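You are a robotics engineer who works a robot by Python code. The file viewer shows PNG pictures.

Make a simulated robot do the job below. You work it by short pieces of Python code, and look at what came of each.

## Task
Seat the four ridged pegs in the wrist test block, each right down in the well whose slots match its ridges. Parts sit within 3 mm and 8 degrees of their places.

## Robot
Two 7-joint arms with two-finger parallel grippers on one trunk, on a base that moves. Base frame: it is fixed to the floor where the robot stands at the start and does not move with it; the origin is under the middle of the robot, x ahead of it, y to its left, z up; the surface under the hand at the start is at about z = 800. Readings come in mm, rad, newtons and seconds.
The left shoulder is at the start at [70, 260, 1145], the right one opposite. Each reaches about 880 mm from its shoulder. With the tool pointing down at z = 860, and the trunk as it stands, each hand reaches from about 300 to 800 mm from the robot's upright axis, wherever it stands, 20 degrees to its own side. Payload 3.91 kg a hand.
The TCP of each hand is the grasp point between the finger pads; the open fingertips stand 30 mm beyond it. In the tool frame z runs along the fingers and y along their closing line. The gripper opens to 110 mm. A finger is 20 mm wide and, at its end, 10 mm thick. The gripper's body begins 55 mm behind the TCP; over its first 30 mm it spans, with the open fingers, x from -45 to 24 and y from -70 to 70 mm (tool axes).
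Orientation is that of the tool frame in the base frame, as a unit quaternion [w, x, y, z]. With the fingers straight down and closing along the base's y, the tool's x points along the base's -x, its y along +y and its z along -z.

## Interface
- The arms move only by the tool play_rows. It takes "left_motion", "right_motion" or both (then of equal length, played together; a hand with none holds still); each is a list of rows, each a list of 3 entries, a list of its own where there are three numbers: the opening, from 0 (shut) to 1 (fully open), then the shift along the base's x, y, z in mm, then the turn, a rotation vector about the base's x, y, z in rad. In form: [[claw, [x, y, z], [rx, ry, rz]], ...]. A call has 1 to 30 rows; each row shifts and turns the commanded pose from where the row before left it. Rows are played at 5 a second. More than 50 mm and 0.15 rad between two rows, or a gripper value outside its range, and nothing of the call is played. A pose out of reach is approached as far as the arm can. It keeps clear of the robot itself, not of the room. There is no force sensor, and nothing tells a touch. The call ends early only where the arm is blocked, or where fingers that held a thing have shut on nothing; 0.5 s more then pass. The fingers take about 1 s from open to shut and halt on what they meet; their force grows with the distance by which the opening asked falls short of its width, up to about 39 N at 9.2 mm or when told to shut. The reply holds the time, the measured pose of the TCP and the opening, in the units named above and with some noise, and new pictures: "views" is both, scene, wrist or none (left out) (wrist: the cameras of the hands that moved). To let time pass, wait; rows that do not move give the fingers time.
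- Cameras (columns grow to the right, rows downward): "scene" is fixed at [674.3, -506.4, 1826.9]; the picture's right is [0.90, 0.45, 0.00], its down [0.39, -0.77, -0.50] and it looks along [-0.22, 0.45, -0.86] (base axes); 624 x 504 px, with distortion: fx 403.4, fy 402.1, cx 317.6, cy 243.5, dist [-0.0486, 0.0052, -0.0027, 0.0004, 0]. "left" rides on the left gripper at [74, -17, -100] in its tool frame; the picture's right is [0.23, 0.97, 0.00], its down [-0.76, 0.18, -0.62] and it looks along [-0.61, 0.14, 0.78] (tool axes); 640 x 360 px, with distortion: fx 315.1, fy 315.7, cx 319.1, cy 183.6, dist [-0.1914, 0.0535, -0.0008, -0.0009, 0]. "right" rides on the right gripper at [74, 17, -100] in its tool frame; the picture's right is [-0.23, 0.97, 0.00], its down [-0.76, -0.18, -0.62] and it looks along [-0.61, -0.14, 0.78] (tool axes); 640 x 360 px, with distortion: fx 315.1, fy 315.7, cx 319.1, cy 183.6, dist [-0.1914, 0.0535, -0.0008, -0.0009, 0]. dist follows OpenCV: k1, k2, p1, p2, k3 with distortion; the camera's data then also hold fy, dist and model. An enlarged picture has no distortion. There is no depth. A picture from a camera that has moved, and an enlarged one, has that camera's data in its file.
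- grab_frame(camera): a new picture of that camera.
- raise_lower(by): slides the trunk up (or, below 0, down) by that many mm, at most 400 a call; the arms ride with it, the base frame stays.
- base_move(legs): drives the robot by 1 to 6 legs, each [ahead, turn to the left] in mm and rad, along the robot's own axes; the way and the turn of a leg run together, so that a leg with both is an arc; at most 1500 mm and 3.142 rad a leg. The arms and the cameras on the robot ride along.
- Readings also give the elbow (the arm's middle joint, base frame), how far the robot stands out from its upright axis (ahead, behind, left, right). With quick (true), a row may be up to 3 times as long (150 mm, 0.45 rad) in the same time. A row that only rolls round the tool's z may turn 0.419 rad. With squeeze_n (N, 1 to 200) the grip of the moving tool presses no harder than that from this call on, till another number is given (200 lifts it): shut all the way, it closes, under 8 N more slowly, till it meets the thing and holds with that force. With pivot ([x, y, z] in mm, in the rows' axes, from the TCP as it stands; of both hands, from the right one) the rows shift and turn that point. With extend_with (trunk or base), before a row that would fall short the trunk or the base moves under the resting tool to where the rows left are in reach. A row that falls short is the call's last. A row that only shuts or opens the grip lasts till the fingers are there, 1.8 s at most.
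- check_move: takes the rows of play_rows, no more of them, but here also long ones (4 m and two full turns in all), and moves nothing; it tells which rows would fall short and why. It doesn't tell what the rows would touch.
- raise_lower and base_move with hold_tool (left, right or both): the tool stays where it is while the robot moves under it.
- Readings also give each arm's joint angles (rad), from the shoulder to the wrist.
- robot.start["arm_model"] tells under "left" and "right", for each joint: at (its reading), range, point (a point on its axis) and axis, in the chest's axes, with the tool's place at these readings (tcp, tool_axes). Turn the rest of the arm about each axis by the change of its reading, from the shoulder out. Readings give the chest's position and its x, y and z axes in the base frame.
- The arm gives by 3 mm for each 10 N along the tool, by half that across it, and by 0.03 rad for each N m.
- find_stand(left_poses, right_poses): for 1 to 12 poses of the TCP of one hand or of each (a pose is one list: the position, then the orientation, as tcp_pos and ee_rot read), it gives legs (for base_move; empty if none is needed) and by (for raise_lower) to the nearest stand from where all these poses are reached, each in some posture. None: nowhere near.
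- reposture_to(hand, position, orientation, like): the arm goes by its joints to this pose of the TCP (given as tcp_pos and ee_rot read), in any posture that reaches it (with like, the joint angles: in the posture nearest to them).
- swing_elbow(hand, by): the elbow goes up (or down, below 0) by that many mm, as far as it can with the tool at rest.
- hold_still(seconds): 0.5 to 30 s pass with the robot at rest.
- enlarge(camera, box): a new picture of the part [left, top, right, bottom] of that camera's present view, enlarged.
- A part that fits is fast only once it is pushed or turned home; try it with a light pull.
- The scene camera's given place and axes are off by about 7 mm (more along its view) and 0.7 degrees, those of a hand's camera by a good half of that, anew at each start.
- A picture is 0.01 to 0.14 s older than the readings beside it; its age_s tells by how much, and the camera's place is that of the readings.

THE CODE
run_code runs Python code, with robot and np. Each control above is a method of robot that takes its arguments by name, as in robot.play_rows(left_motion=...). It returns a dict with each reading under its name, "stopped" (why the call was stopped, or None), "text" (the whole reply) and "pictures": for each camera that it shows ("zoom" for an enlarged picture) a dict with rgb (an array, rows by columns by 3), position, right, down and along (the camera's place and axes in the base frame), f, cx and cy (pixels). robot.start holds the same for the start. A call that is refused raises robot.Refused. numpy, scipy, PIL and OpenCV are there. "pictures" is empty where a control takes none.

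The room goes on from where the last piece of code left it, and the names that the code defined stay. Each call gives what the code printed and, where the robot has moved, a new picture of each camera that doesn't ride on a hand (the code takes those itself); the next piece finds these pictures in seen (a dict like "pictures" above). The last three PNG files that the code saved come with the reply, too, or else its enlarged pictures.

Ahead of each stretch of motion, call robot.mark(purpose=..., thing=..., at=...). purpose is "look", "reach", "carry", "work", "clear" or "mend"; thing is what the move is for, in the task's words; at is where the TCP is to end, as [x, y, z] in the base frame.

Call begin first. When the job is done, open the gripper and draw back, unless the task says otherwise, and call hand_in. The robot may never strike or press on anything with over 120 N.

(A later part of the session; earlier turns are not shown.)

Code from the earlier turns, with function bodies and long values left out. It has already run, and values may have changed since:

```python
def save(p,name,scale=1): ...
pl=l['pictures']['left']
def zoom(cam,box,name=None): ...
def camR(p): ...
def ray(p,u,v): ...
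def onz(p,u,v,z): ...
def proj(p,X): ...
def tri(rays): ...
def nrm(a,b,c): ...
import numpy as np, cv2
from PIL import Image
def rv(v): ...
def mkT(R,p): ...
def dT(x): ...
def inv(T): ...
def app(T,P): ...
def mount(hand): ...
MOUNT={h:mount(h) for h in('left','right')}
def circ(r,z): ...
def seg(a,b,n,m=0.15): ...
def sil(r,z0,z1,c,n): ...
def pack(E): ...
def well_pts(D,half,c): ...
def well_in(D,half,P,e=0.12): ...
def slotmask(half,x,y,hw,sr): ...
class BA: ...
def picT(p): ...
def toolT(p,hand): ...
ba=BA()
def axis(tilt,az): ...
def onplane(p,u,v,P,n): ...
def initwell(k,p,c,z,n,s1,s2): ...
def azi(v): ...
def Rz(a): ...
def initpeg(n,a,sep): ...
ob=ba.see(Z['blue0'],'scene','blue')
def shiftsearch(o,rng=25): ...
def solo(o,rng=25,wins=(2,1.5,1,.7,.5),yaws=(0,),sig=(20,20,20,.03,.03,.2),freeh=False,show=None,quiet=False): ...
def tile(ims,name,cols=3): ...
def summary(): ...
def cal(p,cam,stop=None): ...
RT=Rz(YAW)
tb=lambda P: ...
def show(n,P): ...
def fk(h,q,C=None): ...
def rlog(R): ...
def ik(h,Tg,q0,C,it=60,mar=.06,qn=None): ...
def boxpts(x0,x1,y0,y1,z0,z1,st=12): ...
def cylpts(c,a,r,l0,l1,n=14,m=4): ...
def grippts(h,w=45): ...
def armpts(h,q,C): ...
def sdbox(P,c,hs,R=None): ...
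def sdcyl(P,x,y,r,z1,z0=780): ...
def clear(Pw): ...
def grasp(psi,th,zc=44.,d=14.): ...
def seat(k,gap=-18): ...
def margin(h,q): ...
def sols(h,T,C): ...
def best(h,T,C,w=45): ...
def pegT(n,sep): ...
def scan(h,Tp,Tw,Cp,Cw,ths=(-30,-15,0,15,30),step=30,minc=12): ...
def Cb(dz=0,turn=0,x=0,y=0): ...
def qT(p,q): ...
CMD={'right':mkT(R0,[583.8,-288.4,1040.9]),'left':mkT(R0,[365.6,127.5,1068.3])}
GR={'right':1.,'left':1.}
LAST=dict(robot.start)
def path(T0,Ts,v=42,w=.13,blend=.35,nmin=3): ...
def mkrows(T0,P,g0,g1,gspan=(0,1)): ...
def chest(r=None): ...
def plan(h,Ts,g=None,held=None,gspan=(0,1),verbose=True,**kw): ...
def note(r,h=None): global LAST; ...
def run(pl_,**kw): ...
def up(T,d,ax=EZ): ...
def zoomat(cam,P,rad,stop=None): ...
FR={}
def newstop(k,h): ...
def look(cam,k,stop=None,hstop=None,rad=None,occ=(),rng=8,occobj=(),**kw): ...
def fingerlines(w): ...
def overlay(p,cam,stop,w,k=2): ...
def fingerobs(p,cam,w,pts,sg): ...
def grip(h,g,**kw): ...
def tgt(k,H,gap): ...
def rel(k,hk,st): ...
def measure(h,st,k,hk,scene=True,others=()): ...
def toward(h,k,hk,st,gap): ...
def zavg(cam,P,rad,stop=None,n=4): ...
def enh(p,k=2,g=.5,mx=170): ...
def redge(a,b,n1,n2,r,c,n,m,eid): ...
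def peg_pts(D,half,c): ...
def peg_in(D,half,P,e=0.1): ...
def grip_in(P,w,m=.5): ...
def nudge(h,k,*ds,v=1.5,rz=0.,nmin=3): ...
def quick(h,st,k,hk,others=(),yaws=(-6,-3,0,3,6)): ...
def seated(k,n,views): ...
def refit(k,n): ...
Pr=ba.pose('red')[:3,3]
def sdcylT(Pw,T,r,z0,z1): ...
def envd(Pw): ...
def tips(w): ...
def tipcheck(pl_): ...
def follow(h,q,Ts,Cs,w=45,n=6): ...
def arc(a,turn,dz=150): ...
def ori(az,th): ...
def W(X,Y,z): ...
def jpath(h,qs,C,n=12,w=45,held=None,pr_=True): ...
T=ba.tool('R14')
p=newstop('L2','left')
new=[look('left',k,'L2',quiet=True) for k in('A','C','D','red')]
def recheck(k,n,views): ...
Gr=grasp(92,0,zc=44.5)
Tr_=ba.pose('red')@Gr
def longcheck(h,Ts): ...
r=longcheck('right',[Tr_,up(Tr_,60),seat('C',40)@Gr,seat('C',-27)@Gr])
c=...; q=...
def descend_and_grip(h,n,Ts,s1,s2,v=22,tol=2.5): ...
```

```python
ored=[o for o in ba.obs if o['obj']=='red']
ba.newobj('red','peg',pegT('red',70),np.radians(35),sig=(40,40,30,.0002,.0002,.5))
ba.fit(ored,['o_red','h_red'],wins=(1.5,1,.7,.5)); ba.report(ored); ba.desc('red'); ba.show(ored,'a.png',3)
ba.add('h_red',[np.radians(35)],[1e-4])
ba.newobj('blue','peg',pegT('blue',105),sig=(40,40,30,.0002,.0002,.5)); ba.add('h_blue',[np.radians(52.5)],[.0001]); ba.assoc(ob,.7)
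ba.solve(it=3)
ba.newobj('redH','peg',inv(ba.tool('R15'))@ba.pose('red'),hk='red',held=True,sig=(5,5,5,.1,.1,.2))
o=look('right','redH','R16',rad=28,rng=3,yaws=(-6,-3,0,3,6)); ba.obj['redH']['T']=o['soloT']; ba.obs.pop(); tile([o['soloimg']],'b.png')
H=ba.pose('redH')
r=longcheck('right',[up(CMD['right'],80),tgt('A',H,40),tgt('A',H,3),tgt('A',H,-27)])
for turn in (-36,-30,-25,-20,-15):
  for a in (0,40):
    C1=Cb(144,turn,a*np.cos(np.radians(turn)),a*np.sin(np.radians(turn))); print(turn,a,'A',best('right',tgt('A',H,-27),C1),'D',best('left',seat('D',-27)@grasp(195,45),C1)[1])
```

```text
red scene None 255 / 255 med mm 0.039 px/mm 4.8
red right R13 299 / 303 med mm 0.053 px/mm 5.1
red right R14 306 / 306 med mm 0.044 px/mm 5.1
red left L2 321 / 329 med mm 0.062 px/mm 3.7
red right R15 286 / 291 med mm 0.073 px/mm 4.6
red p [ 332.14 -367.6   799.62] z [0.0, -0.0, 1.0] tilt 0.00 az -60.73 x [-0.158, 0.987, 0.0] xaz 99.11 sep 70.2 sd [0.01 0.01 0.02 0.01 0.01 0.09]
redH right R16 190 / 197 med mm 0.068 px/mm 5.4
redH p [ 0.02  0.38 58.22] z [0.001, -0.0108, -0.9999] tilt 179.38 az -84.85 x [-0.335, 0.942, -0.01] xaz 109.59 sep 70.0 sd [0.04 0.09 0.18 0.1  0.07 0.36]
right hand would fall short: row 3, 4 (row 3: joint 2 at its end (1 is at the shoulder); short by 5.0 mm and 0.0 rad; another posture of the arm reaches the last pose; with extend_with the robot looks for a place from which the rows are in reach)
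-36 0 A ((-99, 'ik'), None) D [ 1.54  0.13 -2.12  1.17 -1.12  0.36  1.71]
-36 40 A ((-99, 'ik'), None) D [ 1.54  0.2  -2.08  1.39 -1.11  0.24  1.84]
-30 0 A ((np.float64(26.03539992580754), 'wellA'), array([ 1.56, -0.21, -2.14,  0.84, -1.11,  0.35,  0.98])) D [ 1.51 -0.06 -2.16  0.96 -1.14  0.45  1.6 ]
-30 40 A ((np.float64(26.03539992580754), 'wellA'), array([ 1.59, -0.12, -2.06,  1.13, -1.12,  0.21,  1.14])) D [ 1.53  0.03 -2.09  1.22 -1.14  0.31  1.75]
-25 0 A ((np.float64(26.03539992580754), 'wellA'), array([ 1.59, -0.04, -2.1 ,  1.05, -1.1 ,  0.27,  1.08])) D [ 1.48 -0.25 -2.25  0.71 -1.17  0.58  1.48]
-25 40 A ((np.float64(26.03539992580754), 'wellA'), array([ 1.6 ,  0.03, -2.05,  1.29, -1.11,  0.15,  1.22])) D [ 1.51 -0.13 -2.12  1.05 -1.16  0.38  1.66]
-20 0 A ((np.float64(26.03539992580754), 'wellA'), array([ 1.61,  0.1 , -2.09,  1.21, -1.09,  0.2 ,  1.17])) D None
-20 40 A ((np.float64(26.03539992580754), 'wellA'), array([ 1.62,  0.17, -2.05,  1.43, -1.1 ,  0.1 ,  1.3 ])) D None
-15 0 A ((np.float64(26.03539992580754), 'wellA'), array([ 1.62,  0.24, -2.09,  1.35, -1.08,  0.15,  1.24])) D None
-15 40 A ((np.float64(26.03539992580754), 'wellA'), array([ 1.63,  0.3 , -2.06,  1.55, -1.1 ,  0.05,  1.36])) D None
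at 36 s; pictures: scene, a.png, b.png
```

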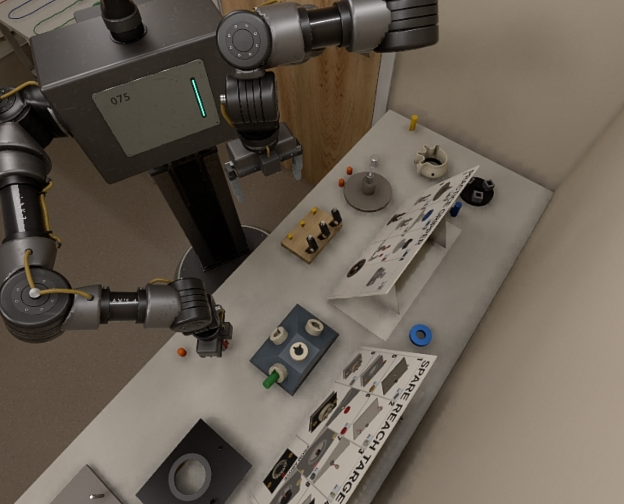

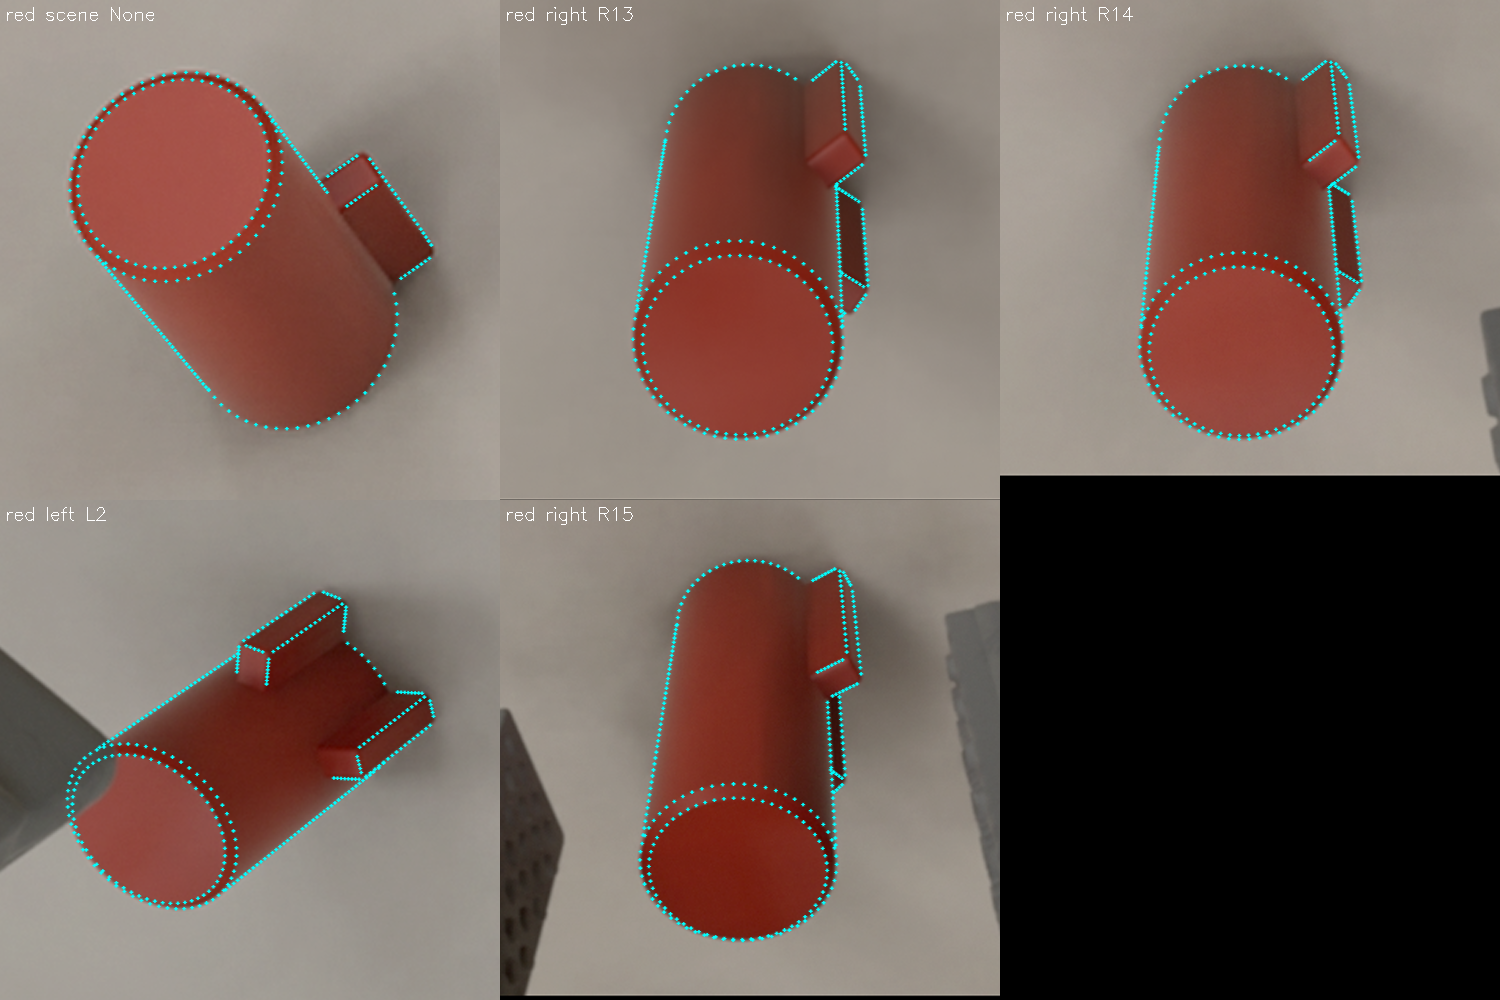

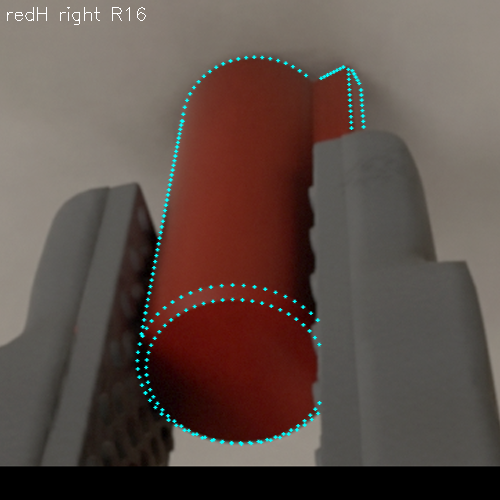

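```python
for a,dt in((30,7),(40,7)):
    am=np.radians(-36+dt/2); C1=Cb(144,-36+dt,1+a*np.cos(am),a*np.sin(am)); print('---',a,dt)
    D_=C1@inv(chest()); TL=D_@CMD['left']; print('right rides to',(D_@CMD['right'])[:3,3])
    M=inv(TL@MOUNT['left']@dT(ba.x['cam_left'])); print('A in left view',ba.px(dict(pic=pl),app(M,[ba.pose('A')[:3,3]])))
    print('A',best('right',tgt('A',H,30),C1),best('right',tgt('A',H,-27),C1))
    G=grasp(195,45); Tp=ba.pose('yellow')@G; q=ik('left',Tp,[1.5,2.3,-2.3,1.9,0,-.4,-1.5],C1); print('yellow',q,clear(armpts('left',q,C1)),tb(fk('left',q,C1)[1][3]))
    print('D',best('left',seat('D')@G,C1))
    for az,th in((70,20),(80,20),(90,25)):
        Gb=grasp(az-108.7,-th); Tb=ba.pose('blue')@Gb; a_=best('left',Tb,C1); b_=best('left',seat('C')@Gb,C1); c_=best('left',seat('C',40)@Gb,C1); print(' blue',az,th,'%.0f %s'%a_[0],a_[1],'%.0f %s'%b_[0],b_[1],c_[1])
p_=plan('right',[up(CMD['right'],115)],held=H,v=35)
```

```text
--- 30 7
right rides to [ 401.16 -339.4   857.9 ]
A in left view [[204.27 140.51]]
A ((np.float64(82.99771970026416), 'wellA'), array([ 1.7 , -0.08, -2.03,  1.18, -1.17,  0.28,  1.16])) ((np.float64(26.03539992580754), 'wellA'), array([ 1.59, -0.11, -2.07,  1.1 , -1.12,  0.23,  1.12]))
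yellow [ 1.92  2.47 -2.47  1.8  -0.09 -0.41 -1.75] (np.float64(16.454155404568475), 'handle') [   9.59  534.25 1169.44]
D ((np.float64(24.610824743014426), 'wellD'), array([ 1.54,  0.01, -2.1 ,  1.18, -1.15,  0.34,  1.71]))
 blue 70 20 36 s1 [ 1.15  1.01 -1.56  0.69 -1.23  0.46 -0.16] 31 wellC [ 1.49 -0.21 -2.1   1.66 -1.2  -0.63  1.18] [ 0.57  0.01 -1.22  1.9   0.18 -1.87 -1.25]
 blue 80 20 33 s1 [ 1.45  1.1  -2.25  1.04 -0.66  0.63  0.5 ] 31 wellC [ 1.48 -0.2  -2.11  1.7  -1.2  -0.72  1.35] [ 0.86  0.03 -1.72  1.88  1.03 -1.89 -1.4 ]
 blue 90 25 28 s1 [ 1.42  1.17 -2.23  1.09 -0.53  0.64  0.69] 30 wellC [ 1.44 -0.09 -2.07  1.77 -1.08 -0.84  1.37] [ 1.57 -0.23 -2.09  1.92 -1.25 -0.77  1.73]
--- 40 7
right rides to [ 409.59 -344.77  857.9 ]
A in left view [[204.7  135.29]]
A ((np.float64(82.99771970026416), 'wellA'), array([ 1.7 , -0.07, -2.02,  1.24, -1.17,  0.25,  1.2 ])) ((np.float64(26.03539992580754), 'wellA'), array([ 1.59, -0.09, -2.06,  1.16, -1.12,  0.2 ,  1.16]))
yellow [ 1.89  2.47 -2.48  1.8  -0.07 -0.39 -1.75] (np.float64(18.489797362330414), 'handle') [  15.14  531.04 1176.23]
D ((np.float64(24.610824743014426), 'wellD'), array([ 1.54,  0.03, -2.08,  1.24, -1.14,  0.31,  1.75]))
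 blue 70 20 36 s1 [ 1.12  1.06 -1.52  0.77 -1.22  0.44 -0.13] 31 wellC [ 1.49 -0.22 -2.11  1.69 -1.22 -0.64  1.23] None
 blue 80 20 33 s1 [ 1.46  1.13 -2.26  1.09 -0.66  0.61  0.49] 31 wellC [ 1.48 -0.21 -2.12  1.73 -1.22 -0.72  1.41] [ 0.57  0.05 -1.26  1.95  0.12 -1.84 -0.98]
 blue 90 25 28 s1 [ 1.43  1.19 -2.24  1.13 -0.53  0.62  0.69] 30 wellC [ 1.44 -0.11 -2.08  1.8  -1.11 -0.85  1.42] [ 1.58 -0.25 -2.11  1.94 -1.27 -0.77  1.79]
6 rows; clear: 7table 29table 60table 88table 105table 113table q [ 1.67  0.23 -1.91  1.79 -1.24  0.03  1.99]
every row is in reach
at 36 s; pictures: scene
```

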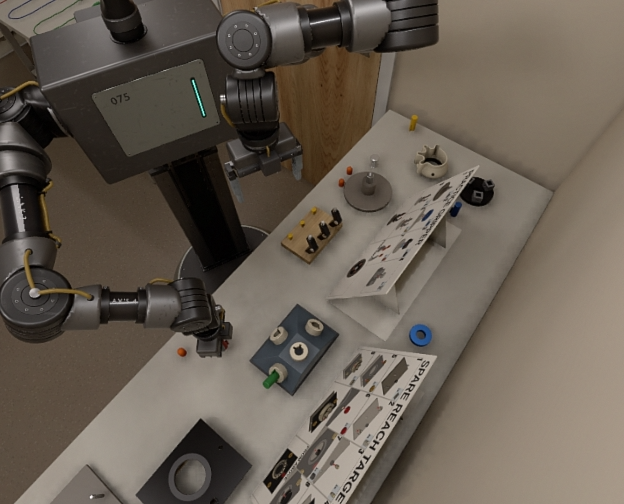

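```python
robot.mark(purpose='carry',thing='red ridged peg',at=tgt('A',H,-18)[:3,3].tolist())
r=run(p_); Cold=chest()
r=robot.base_move(legs=[[20,float(np.radians(5.8))]]); D_=chest(r)@inv(Cold)
for h in CMD: CMD[h]=D_@CMD[h]; U,_,Vt=np.linalg.svd(CMD[h][:3,:3]); CMD[h][:3,:3]=U@Vt
note(r); print(r['robot x, y, heading'])
p=newstop('L3','left'); ba.sig['st_L3'][:]=[2,2,2,.004,.004,.004]; save(p,'a.png',2)
new=[look('left',k,'L3',quiet=True) for k in('A','D')]
p=newstop('R17','right'); ba.sig['st_R17'][:]=[2,2,2,.004,.004,.004]; save(p,'c.png',2)
new+=[look('right','C','R17',quiet=True,occobj=[('redH','R17')]),look('right','redH','R17',rad=28,rng=2)]
ba.solve(it=3); ba.report(new); ba.show(new,'b.png',4,400)
for h,s in(('right','R17'),('left','L3')): print(s,ba.tool(s)[:3,3]-CMD[h][:3,3])
```

```text
right t 38.3 stopped None tcp [ 331.  -369.5  974. ] err [-1.13 -1.89  0.91] [ 0.19  0.17 -0.2 ] w 18.8 q [1.669, 0.236, -1.915, 1.787, -1.236, 0.03, 1.984] elbow [167.2, -520.9, 1312.0] chest [-0.6, 0.2, 1289.0]
left t 39.9 stopped None tcp [ 395.4  -85.8 1219.8] err [-0.63  0.34 -0.36] [-0.01  0.03  0.14] w 109.8 q [2.101, 0.379, -1.443, 2.29, -1.466, 0.581, -2.742] elbow [532.0, 116.9, 1474.5] chest [15.0, -11.1, 1289.6]
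right t 39.9 stopped None tcp [ 382.9 -344.4  973. ] err [-1.34 -1.66 -1.15] [ 0.11  0.11 -0.16] w 18.8 q [1.669, 0.234, -1.915, 1.787, -1.236, 0.03, 1.986] elbow [237.7, -508.8, 1317.0] chest [15.0, -11.1, 1289.6]
[17.5, -11.7, -0.53]
    cam [-0.81 -0.01 -1.38] [-0.04  0.01  0.04]
    read [-0.63  0.34 -0.36] [-0.01  0.03  0.14]
    fk [-1.52  0.55 -1.15] [-0.12 -0.08  0.05]
    cam [-1.23 -0.96  0.71] [ 0.21  0.19 -0.08]
    read [-1.34 -1.66 -1.15] [ 0.11  0.11 -0.16]
    fk [-1.59 -0.16 -0.41] [ 0.17  0.18 -0.17]
redH right R17 193 / 194 med mm 0.055 px/mm 5.3
redH p [ 0.19  0.17 58.15] z [-0.0008, -0.0059, -1.0] tilt 179.66 az -97.73 x [-0.351, 0.936, -0.005] xaz 110.54 sep 70.0 sd [0.04 0.09 0.17 0.09 0.06 0.37]
A left L3 293 / 293 med mm 0.020 px/mm 5.3
D left L3 320 / 324 med mm 0.021 px/mm 5.3
C right R17 2 / 2 med mm 0.023 px/mm 5.5
redH right R17 193 / 194 med mm 0.053 px/mm 5.3
R17 [-0.78 -0.34 -0.12]
L3 [ 0.17  0.55 -0.74]
at 40 s; pictures: scene, a.png, c.png, b.png
```

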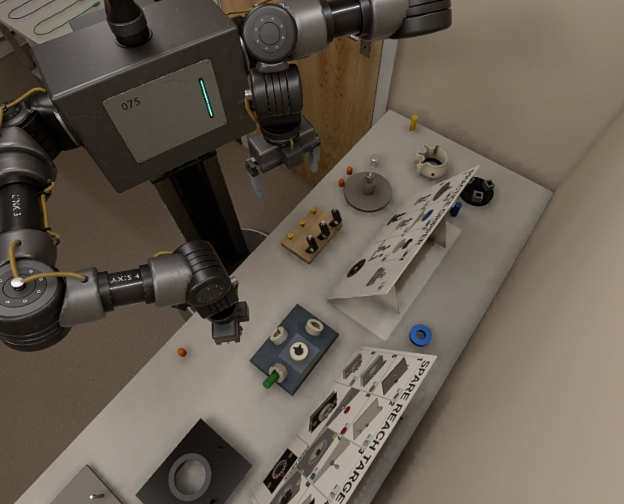

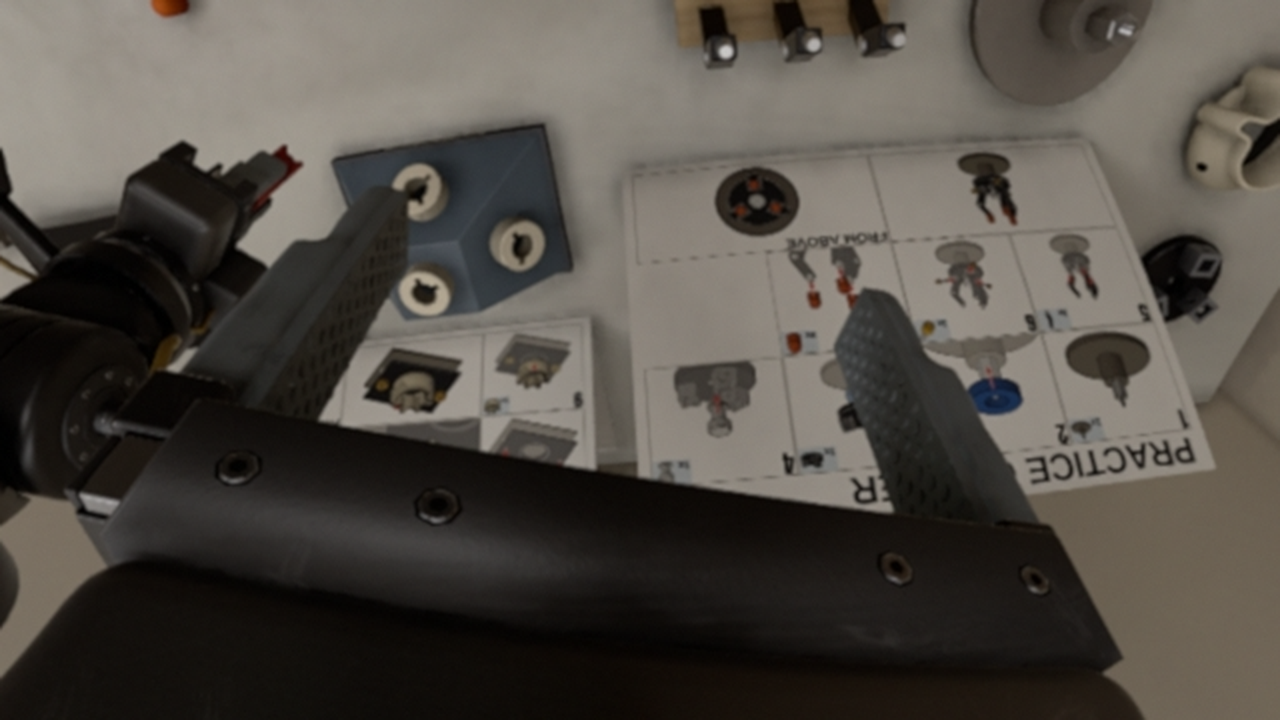

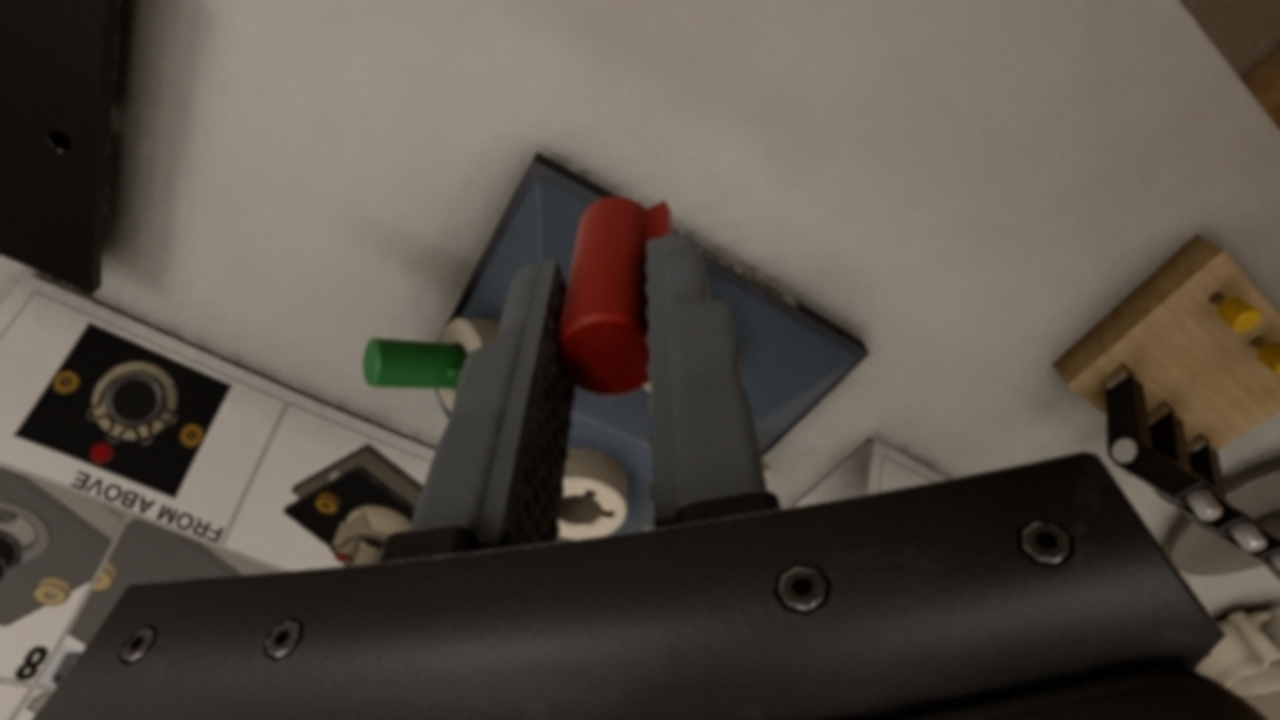

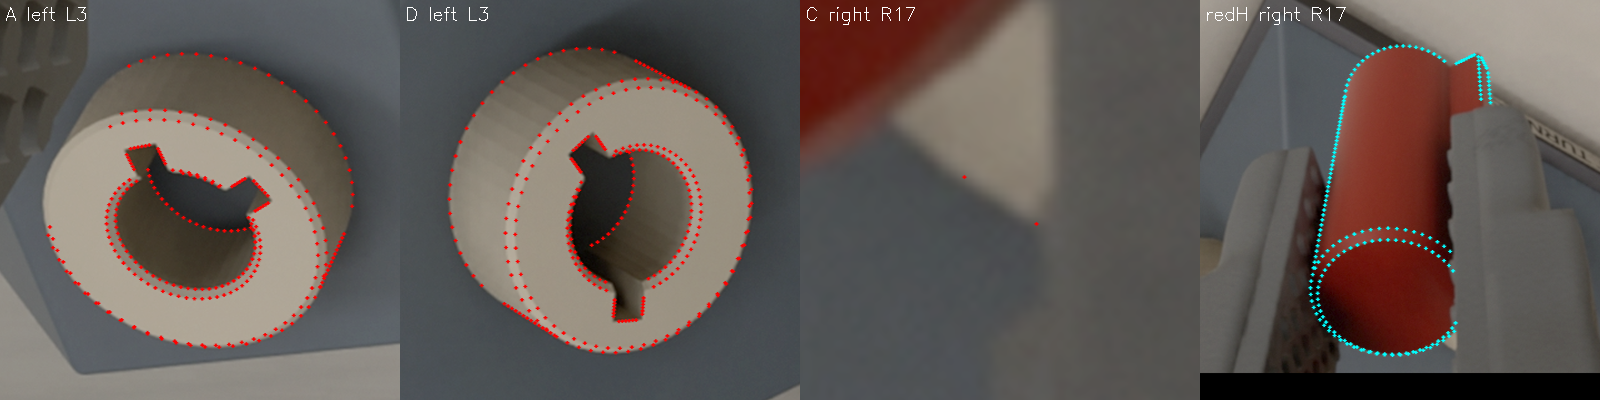

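```python
ba.obs[:]=[o for o in ba.obs if o is not new[2]]
def rectify(p,cam,st):
    q=cal(p,cam,st); Y,Zz=np.meshgrid(np.linspace(-100,-270,1360),np.linspace(822,792,240)); P=np.stack([np.full(Y.shape,466.),Y,Zz],-1).reshape(-1,3)@RT.T
    uv=proj(q,P).reshape(240,1360,2).astype(np.float32); return cv2.remap((255*np.clip(p['rgb']/170,0,1)**.8).astype(np.uint8),uv[...,0],uv[...,1],cv2.INTER_CUBIC)
a=zavg('right',W(466,-160,803),30,'R17'); Image.fromarray(enh(a,2,.8)).save('a.png')
tile([rectify(a,'right','R17'),rectify(FR['R13'],'right','R13'),rectify(FR['R14'],'right','R14')],'b.png',1)
```

```text
at 40 s; pictures: a.png, b.png
```

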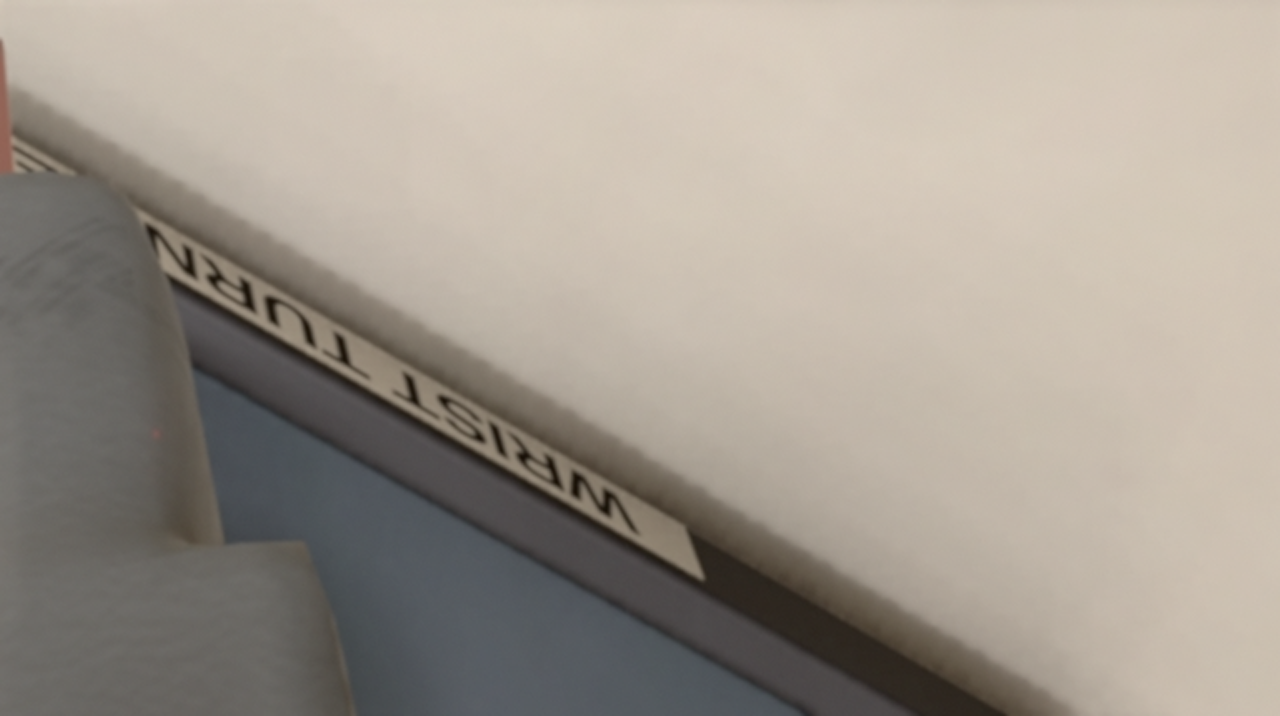

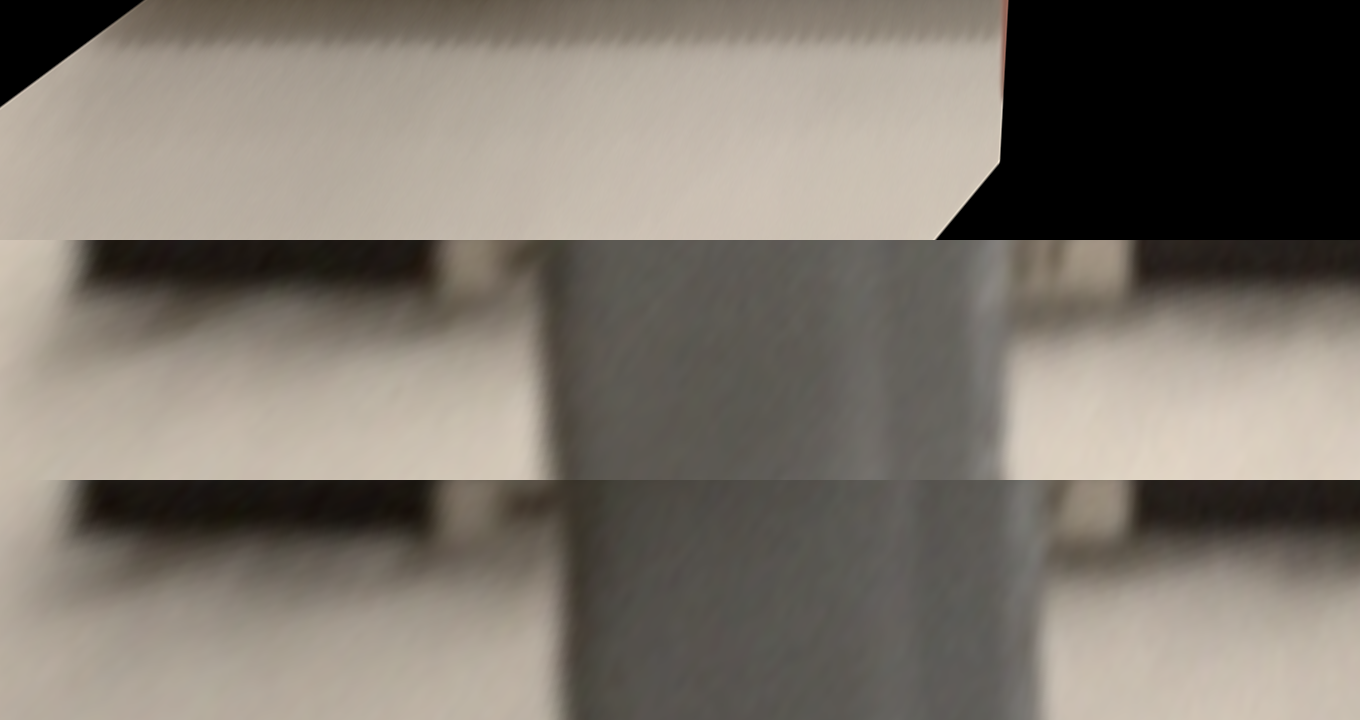

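```python
def measure(h,st,k,hk,scene=True,other=None,others=(),keep=True,yaws=(0,),sigp=(2,.5,3,.02,.02,.1),rng=1.5):
    """held peg against the well, from the hand's camera plus the scene camera and/or the other hand's camera"""
    import io,contextlib
    n=len(ba.obs); oo=[(x,None) for x in others]
    with contextlib.redirect_stdout(io.StringIO()):
        p=newstop(st,h)
        if other: newstop(st+'o',other); ba.sig['st_'+st+'o'][:]=[1.5,1.5,1.5,.004,.004,.004]
    ba.sig['st_'+st][:]=[1.5,1.5,1.5,.004,.004,.004] if keep else [3,3,3,.006,.006,.006]
    t='t'+st; ba.newobj(t,'peg',ba.pose(hk),hk=ba.obj[hk]['hk'][2:],held=True,sig=sigp); ex=ba.extra; ba.extra=[]; fr=['st_'+st,'o_'+t]
    o1=look(h,k,st,rad=25,rng=4,occobj=[(t,st)]+oo,quiet=True,sig=(1.5,1.5,3,.005,.005,.01)); ba.solve([o1],fr[:1])
    o2=look(h,t,st,rad=29,rng=rng,occobj=[(k,st)]+oo,quiet=True,sig=(1,1,3,.02,.02,.05),yaws=yaws,wins=(1.5,1,.7,.5)); os=[o1,o2]; ba.solve(os,fr)
    print('own camera:',end=' '); rel(k,t,st)
    if other:
        fr.append('st_'+st+'o')
        o=look(other,k,st+'o',st,rad=30,occ=[st],rng=4,occobj=[(t,st)]+oo,quiet=True,sig=(1.5,1.5,3,.005,.005,.01)); os.append(o); ba.solve(os,fr)
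        os.append(look(other,t,st+'o',st,rad=34,occ=[st],rng=1,occobj=[(k,st)]+oo,quiet=True,sig=(1,1,2,.01,.01,.03),wins=(1,.7,.5)))
    if scene: os.append(look('scene',t,hstop=st,occ=[st],rng=1.5,occobj=[(k,st)]+oo,quiet=True,sig=(1,1,2,.01,.01,.03),wins=(1,.7,.5)))
    ba.solve(os,fr); ba.fit(os,fr,wins=(.6,.45))
    print('all cameras:',end=' '); M=rel(k,t,st); S=inv(ba.pose(hk))@ba.pose(t); print('slip',S[:3,3].round(2),np.degrees(rlog(S[:3,:3])).round(2)); ba.report(os)
    T=ba.tool(st); print('tool-cmd in well axes',(T[:3,3]-CMD[h][:3,3])@ba.pose(k)[:3,:3],np.degrees(rlog(T[:3,:3]@CMD[h][:3,:3].T))@ba.pose(k)[:3,:3])
    ba.show(os,'b.png',3 if len(os)!=4 else 2,600); del ba.obs[n:]; ba.extra=ex
    if keep: ba.obj[hk]['T']=ba.pose(t); ba.x['o_'+hk][:]=0
    return M
H=ba.pose('redH')
p_=plan('right',[tgt('A',H,26),tgt('A',H,3)],held=H,v=32); r=longcheck('right',[tgt('A',H,26),tgt('A',H,-28)])
if r['text']=='every row is in reach':
    r=run(p_); M=measure('right','R18','A','redH',scene=False,other='left')
```

```text
8 rows; clear: 74wellC 62wellC 48block 33wellA 25wellA 25wellA 10wellA 3wellA q [ 1.65 -0.17 -2.11  1.02 -1.12  0.34  1.07]
every row is in reach
every row is in reach
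right t 41.9 stopped None tcp [ 522.8 -310.1  953.1] err [-1.81 -0.16 -0.92] [ 0.14  0.25 -0.24] w 18.8 q [1.641, -0.157, -2.094, 1.03, -1.133, 0.325, 1.072] elbow [306.8, -381.8, 1300.4] chest [18.4, -9.8, 1290.3]
own camera: peg in well: pos [0.52 0.87 2.96] rot deg [ 0.21 -0.39  0.92]
all cameras: peg in well: pos [0.52 0.66 2.53] rot deg [ 0.22 -0.37  0.71]
slip [ 0.06  0.   -0.2 ] [ 0.15 -0.06  1.  ]
A right R18 182 / 182 med mm 0.019 px/mm 7.1
tR18 right R18 193 / 197 med mm 0.075 px/mm 5.2
A left R18o 170 / 170 med mm 0.023 px/mm 5.9
tR18 left R18o 109 / 109 med mm 0.095 px/mm 4.8
tool-cmd in well axes [ 0.14  0.6  -0.27] [ 0.06 -0.31 -0.29]
at 42 s; pictures: scene, b.png
```

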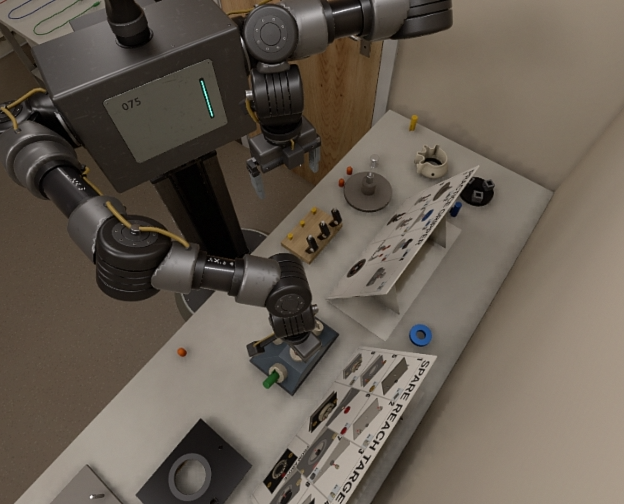

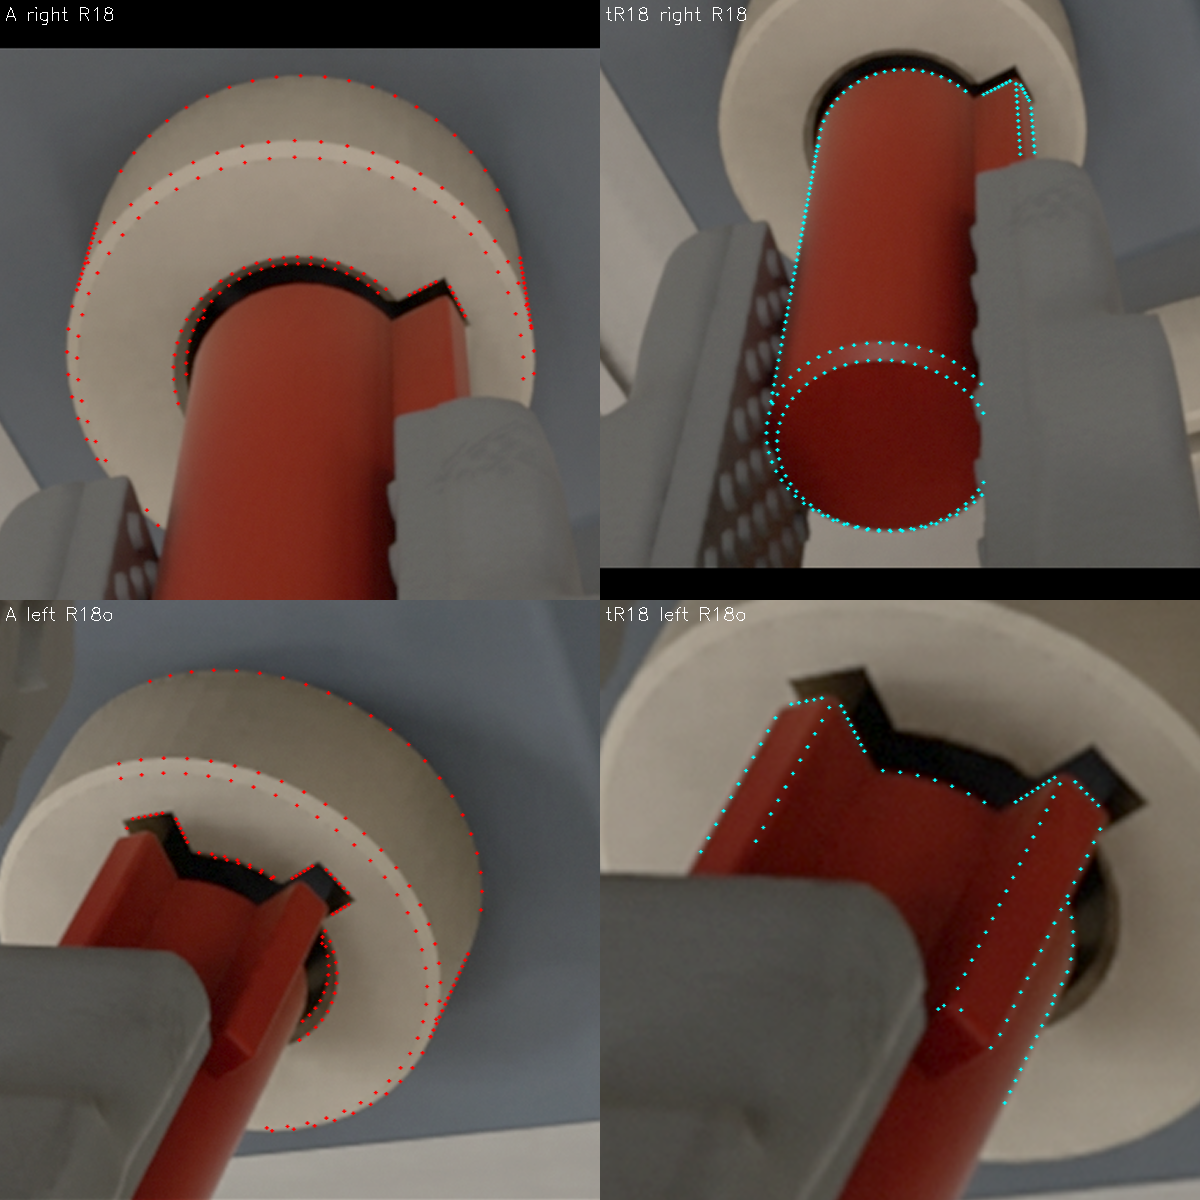

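```python
robot.mark(purpose='work',thing='red ridged peg into its well',at=tgt('A',H,-18)[:3,3].tolist())
r=nudge('right','A',(-.52,-.66,-2.0),rz=-.7,v=1.5)
M=measure('right','R19','A','redH',scene=False,other='left')
```

```text
right t 42.8 stopped None tcp [ 525.  -309.   951.1] err [-0.43  0.78 -0.92] [ 0.23  0.31 -0.27] w 18.8 q [1.635, -0.164, -2.096, 1.014, -1.134, 0.328, 1.073] elbow [306.7, -382.4, 1296.7] chest [18.1, -10.3, 1290.3]
own camera: peg in well: pos [-0.2  -0.19  1.23] rot deg [ 0.23 -0.5   0.29]
all cameras: peg in well: pos [-0.21 -0.42  0.76] rot deg [ 0.25 -0.46  0.04]
slip [ 0.05  0.02 -0.01] [ 0.02 -0.06 -0.04]
A right R19 179 / 179 med mm 0.021 px/mm 7.0
tR19 right R19 194 / 197 med mm 0.079 px/mm 5.2
A left R19o 149 / 152 med mm 0.019 px/mm 5.9
tR19 left R19o 106 / 106 med mm 0.096 px/mm 4.9
tool-cmd in well axes [-0.14  0.15 -0.04] [ 0.07 -0.34 -0.22]
at 43 s; pictures: scene, b.png
```

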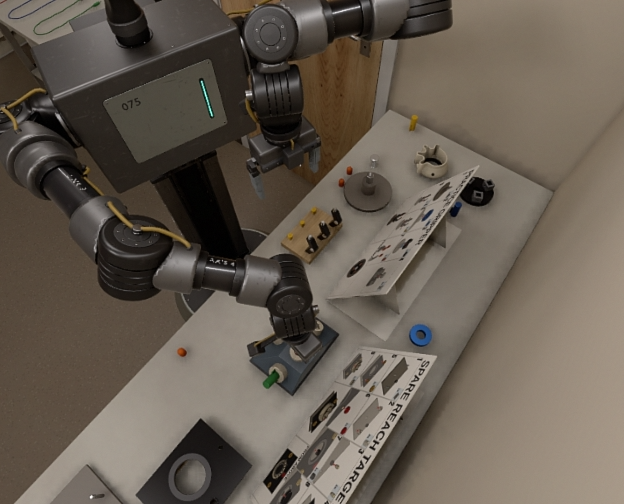

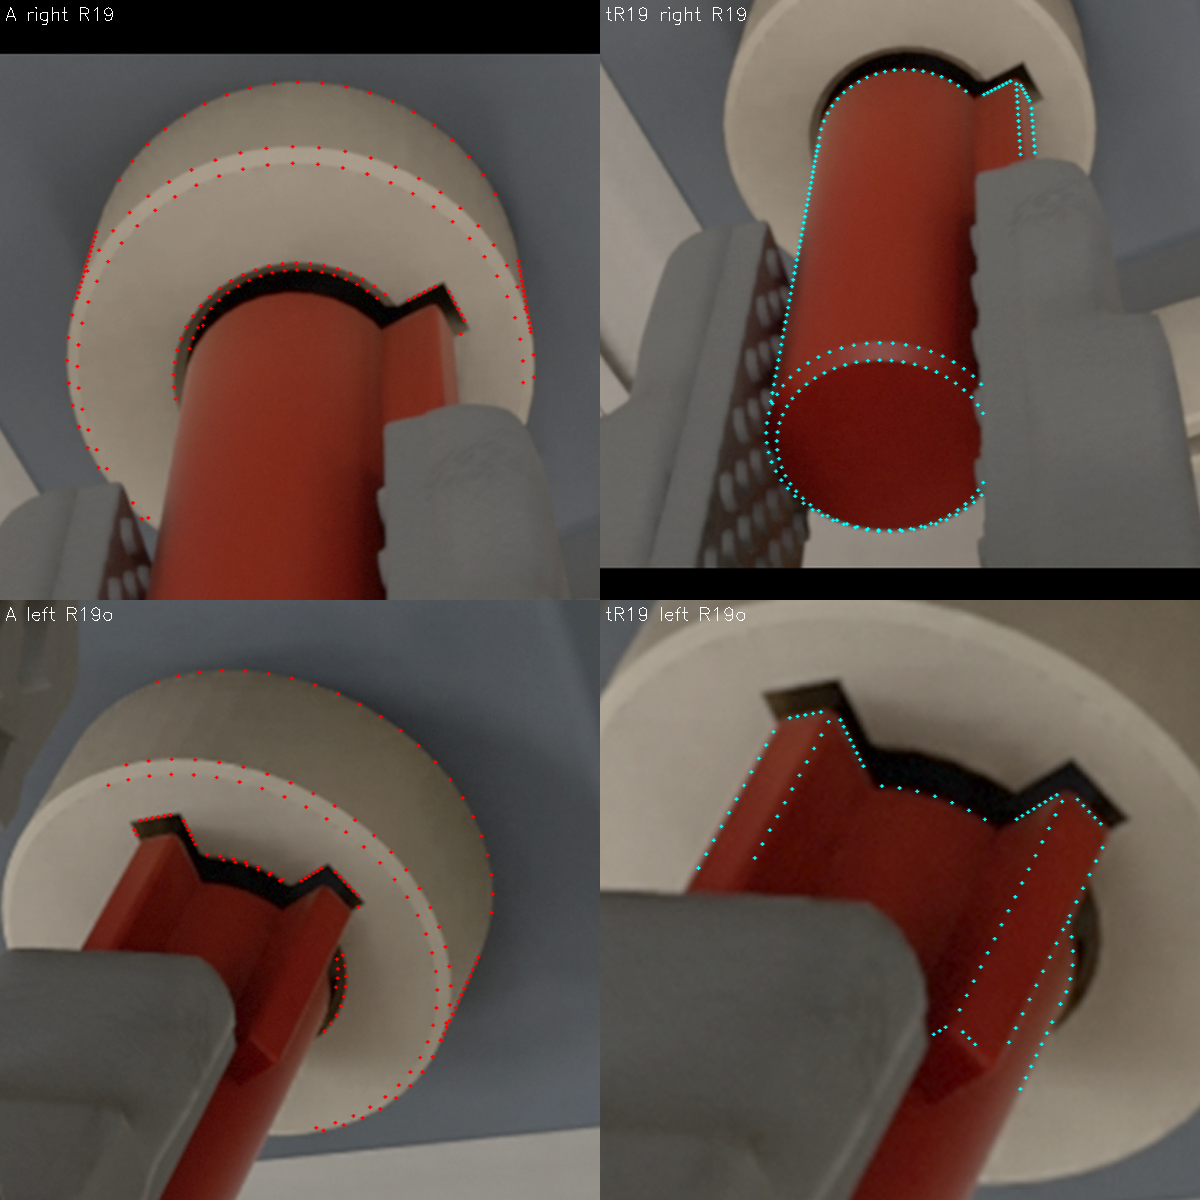

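```python
r=nudge('right','A',(.1,.25,-.6),(.1,.25,-2.9),v=1)
M=measure('right','R20','A','redH',scene=False,other='left',keep=False)
```

```text
right t 44.1 stopped None tcp [ 525.9 -309.7  949.5] err [0.71 0.21 0.38] [ 0.23  0.31 -0.18] w 18.8 q [1.63, -0.166, -2.1, 1.005, -1.131, 0.33, 1.068] elbow [309.5, -381.7, 1295.4] chest [18.1, -10.3, 1290.3]
own camera: peg in well: pos [-0.7  -0.38 -1.17] rot deg [ 0.17 -0.5  -0.32]
all cameras: peg in well: pos [-0.68 -0.52 -1.43] rot deg [ 0.18 -0.55 -0.22]
slip [ 0.04 -0.    0.11] [-0.08 -0.05 -0.32]
A right R20 171 / 171 med mm 0.020 px/mm 7.0
tR20 right R20 183 / 187 med mm 0.074 px/mm 5.2
A left R20o 144 / 145 med mm 0.023 px/mm 5.9
tR20 left R20o 89 / 89 med mm 0.071 px/mm 4.8
tool-cmd in well axes [-0.78 -0.22  0.57] [ 0.09 -0.37 -0.16]
at 44 s; pictures: scene, b.png
```

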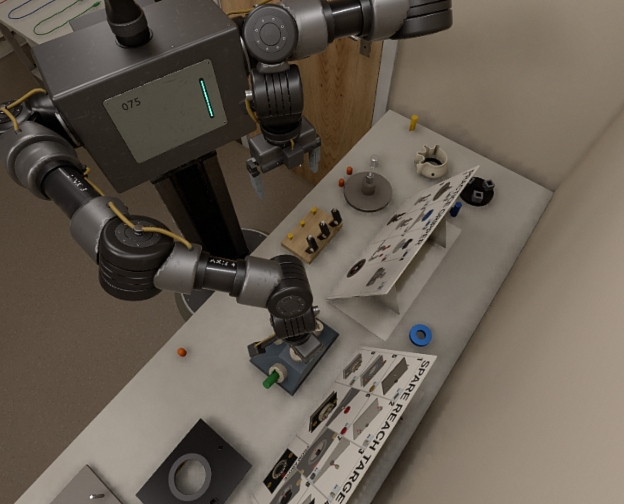

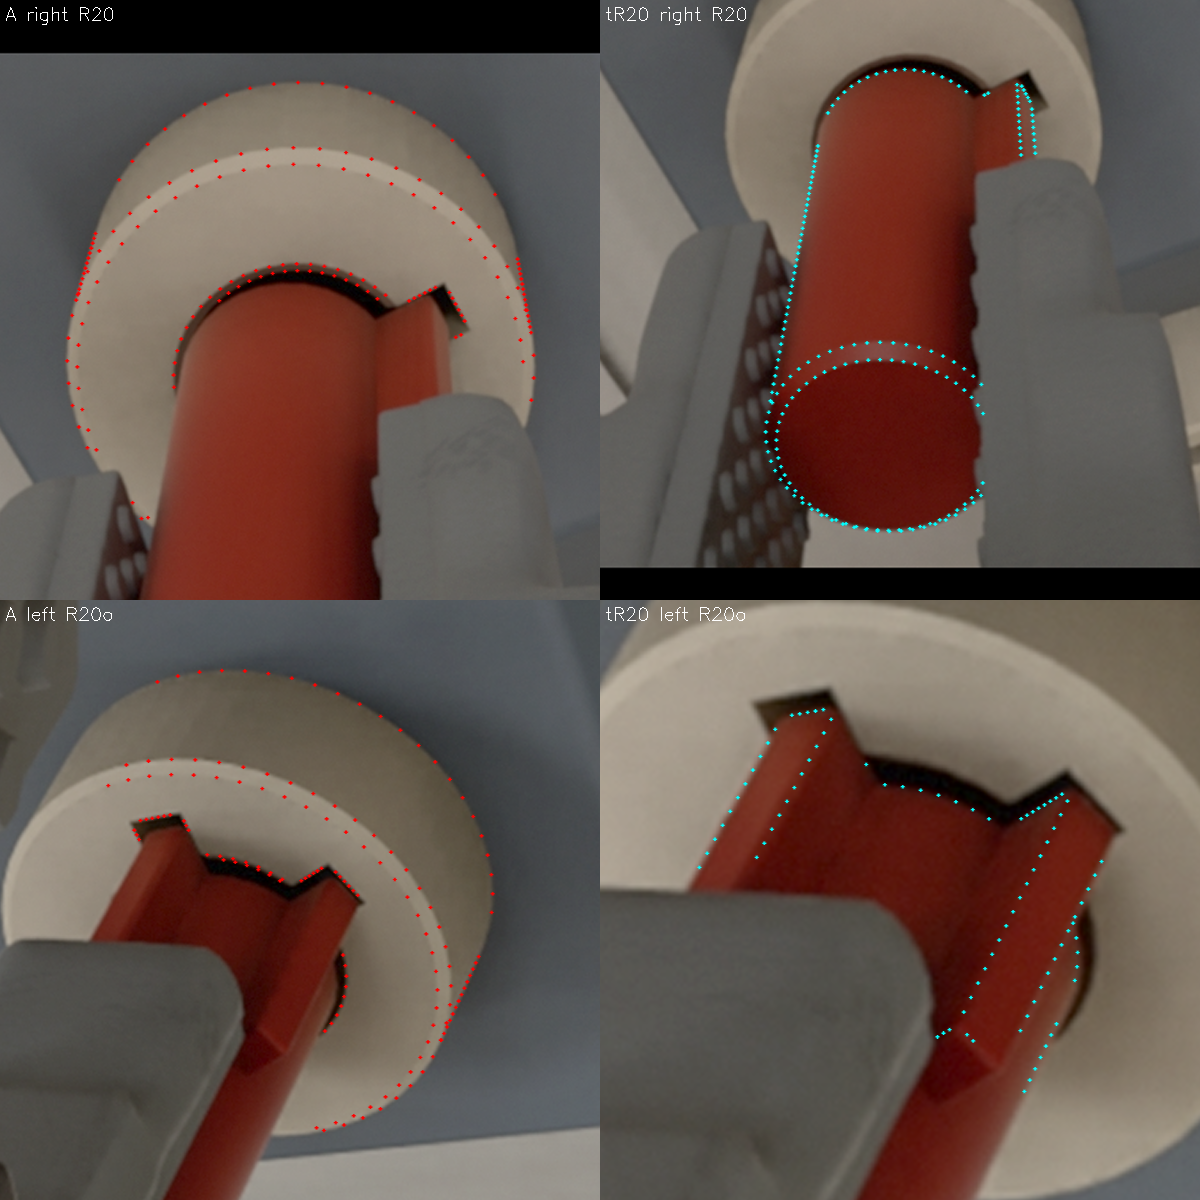

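```python
r=nudge('right','A',(.5,.4,-2.5),(.5,.4,-17.5),v=3.5)
M=measure('right','R21','A','redH',scene=False,other='left',keep=False)
if M[2,3]<-15.5:
    r=nudge('right','A',(0,0,-8),v=2.5)
    M=measure('right','R22','A','redH',scene=False,other='left',keep=False,rng=3)
```

```text
right t 46.0 stopped None tcp [ 525.  -309.7  933. ] err [0.44 0.18 1.38] [ 0.11  0.09 -0.11] w 18.8 q [1.597, -0.169, -2.11, 0.99, -1.114, 0.309, 1.063] elbow [312.9, -378.8, 1283.4] chest [16.3, -9.1, 1289.3]
own camera: peg in well: pos [ -0.02   0.27 -18.06] rot deg [ 0.17 -0.14  0.07]
all cameras: peg in well: pos [ -0.01   0.25 -18.08] rot deg [ 0.17 -0.14 -1.25]
slip [-0.19  0.21  0.27] [ 0.02  0.22 -1.33]
A right R21 134 / 134 med mm 0.015 px/mm 7.1
tR21 right R21 127 / 130 med mm 0.074 px/mm 5.2
A left R21o 108 / 108 med mm 0.025 px/mm 5.9
tR21 left R21o 3 / 3 med mm 0.090 px/mm 4.9
tool-cmd in well axes [-0.25  0.05  1.26] [-0.02 -0.24 -0.18]
right t 47.2 stopped None tcp [ 525.1 -309.6  932.9] err [0.54 0.28 9.28] [ 0.11  0.09 -0.27] w 18.8 q [1.592, -0.176, -2.115, 0.969, -1.115, 0.318, 1.054] elbow [310.4, -378.9, 1282.0] chest [13.9, -9.5, 1289.8]
own camera: peg in well: pos [  0.03   0.32 -18.13] rot deg [ 0.27 -0.13 -1.37]
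all cameras: peg in well: pos [  0.03   0.28 -18.15] rot deg [ 0.25 -0.12 -1.36]
slip [-0.19  0.23  0.28] [ 0.02  0.21 -1.35]
A right R22 134 / 134 med mm 0.014 px/mm 7.0
tR22 right R22 125 / 128 med mm 0.075 px/mm 5.2
A left R22o 107 / 107 med mm 0.018 px/mm 5.9
tR22 left R22o 3 / 3 med mm 0.054 px/mm 4.8
tool-cmd in well axes [-0.19 -0.01  9.18] [ 0.05 -0.22 -0.26]
at 47 s; pictures: scene, b.png
```

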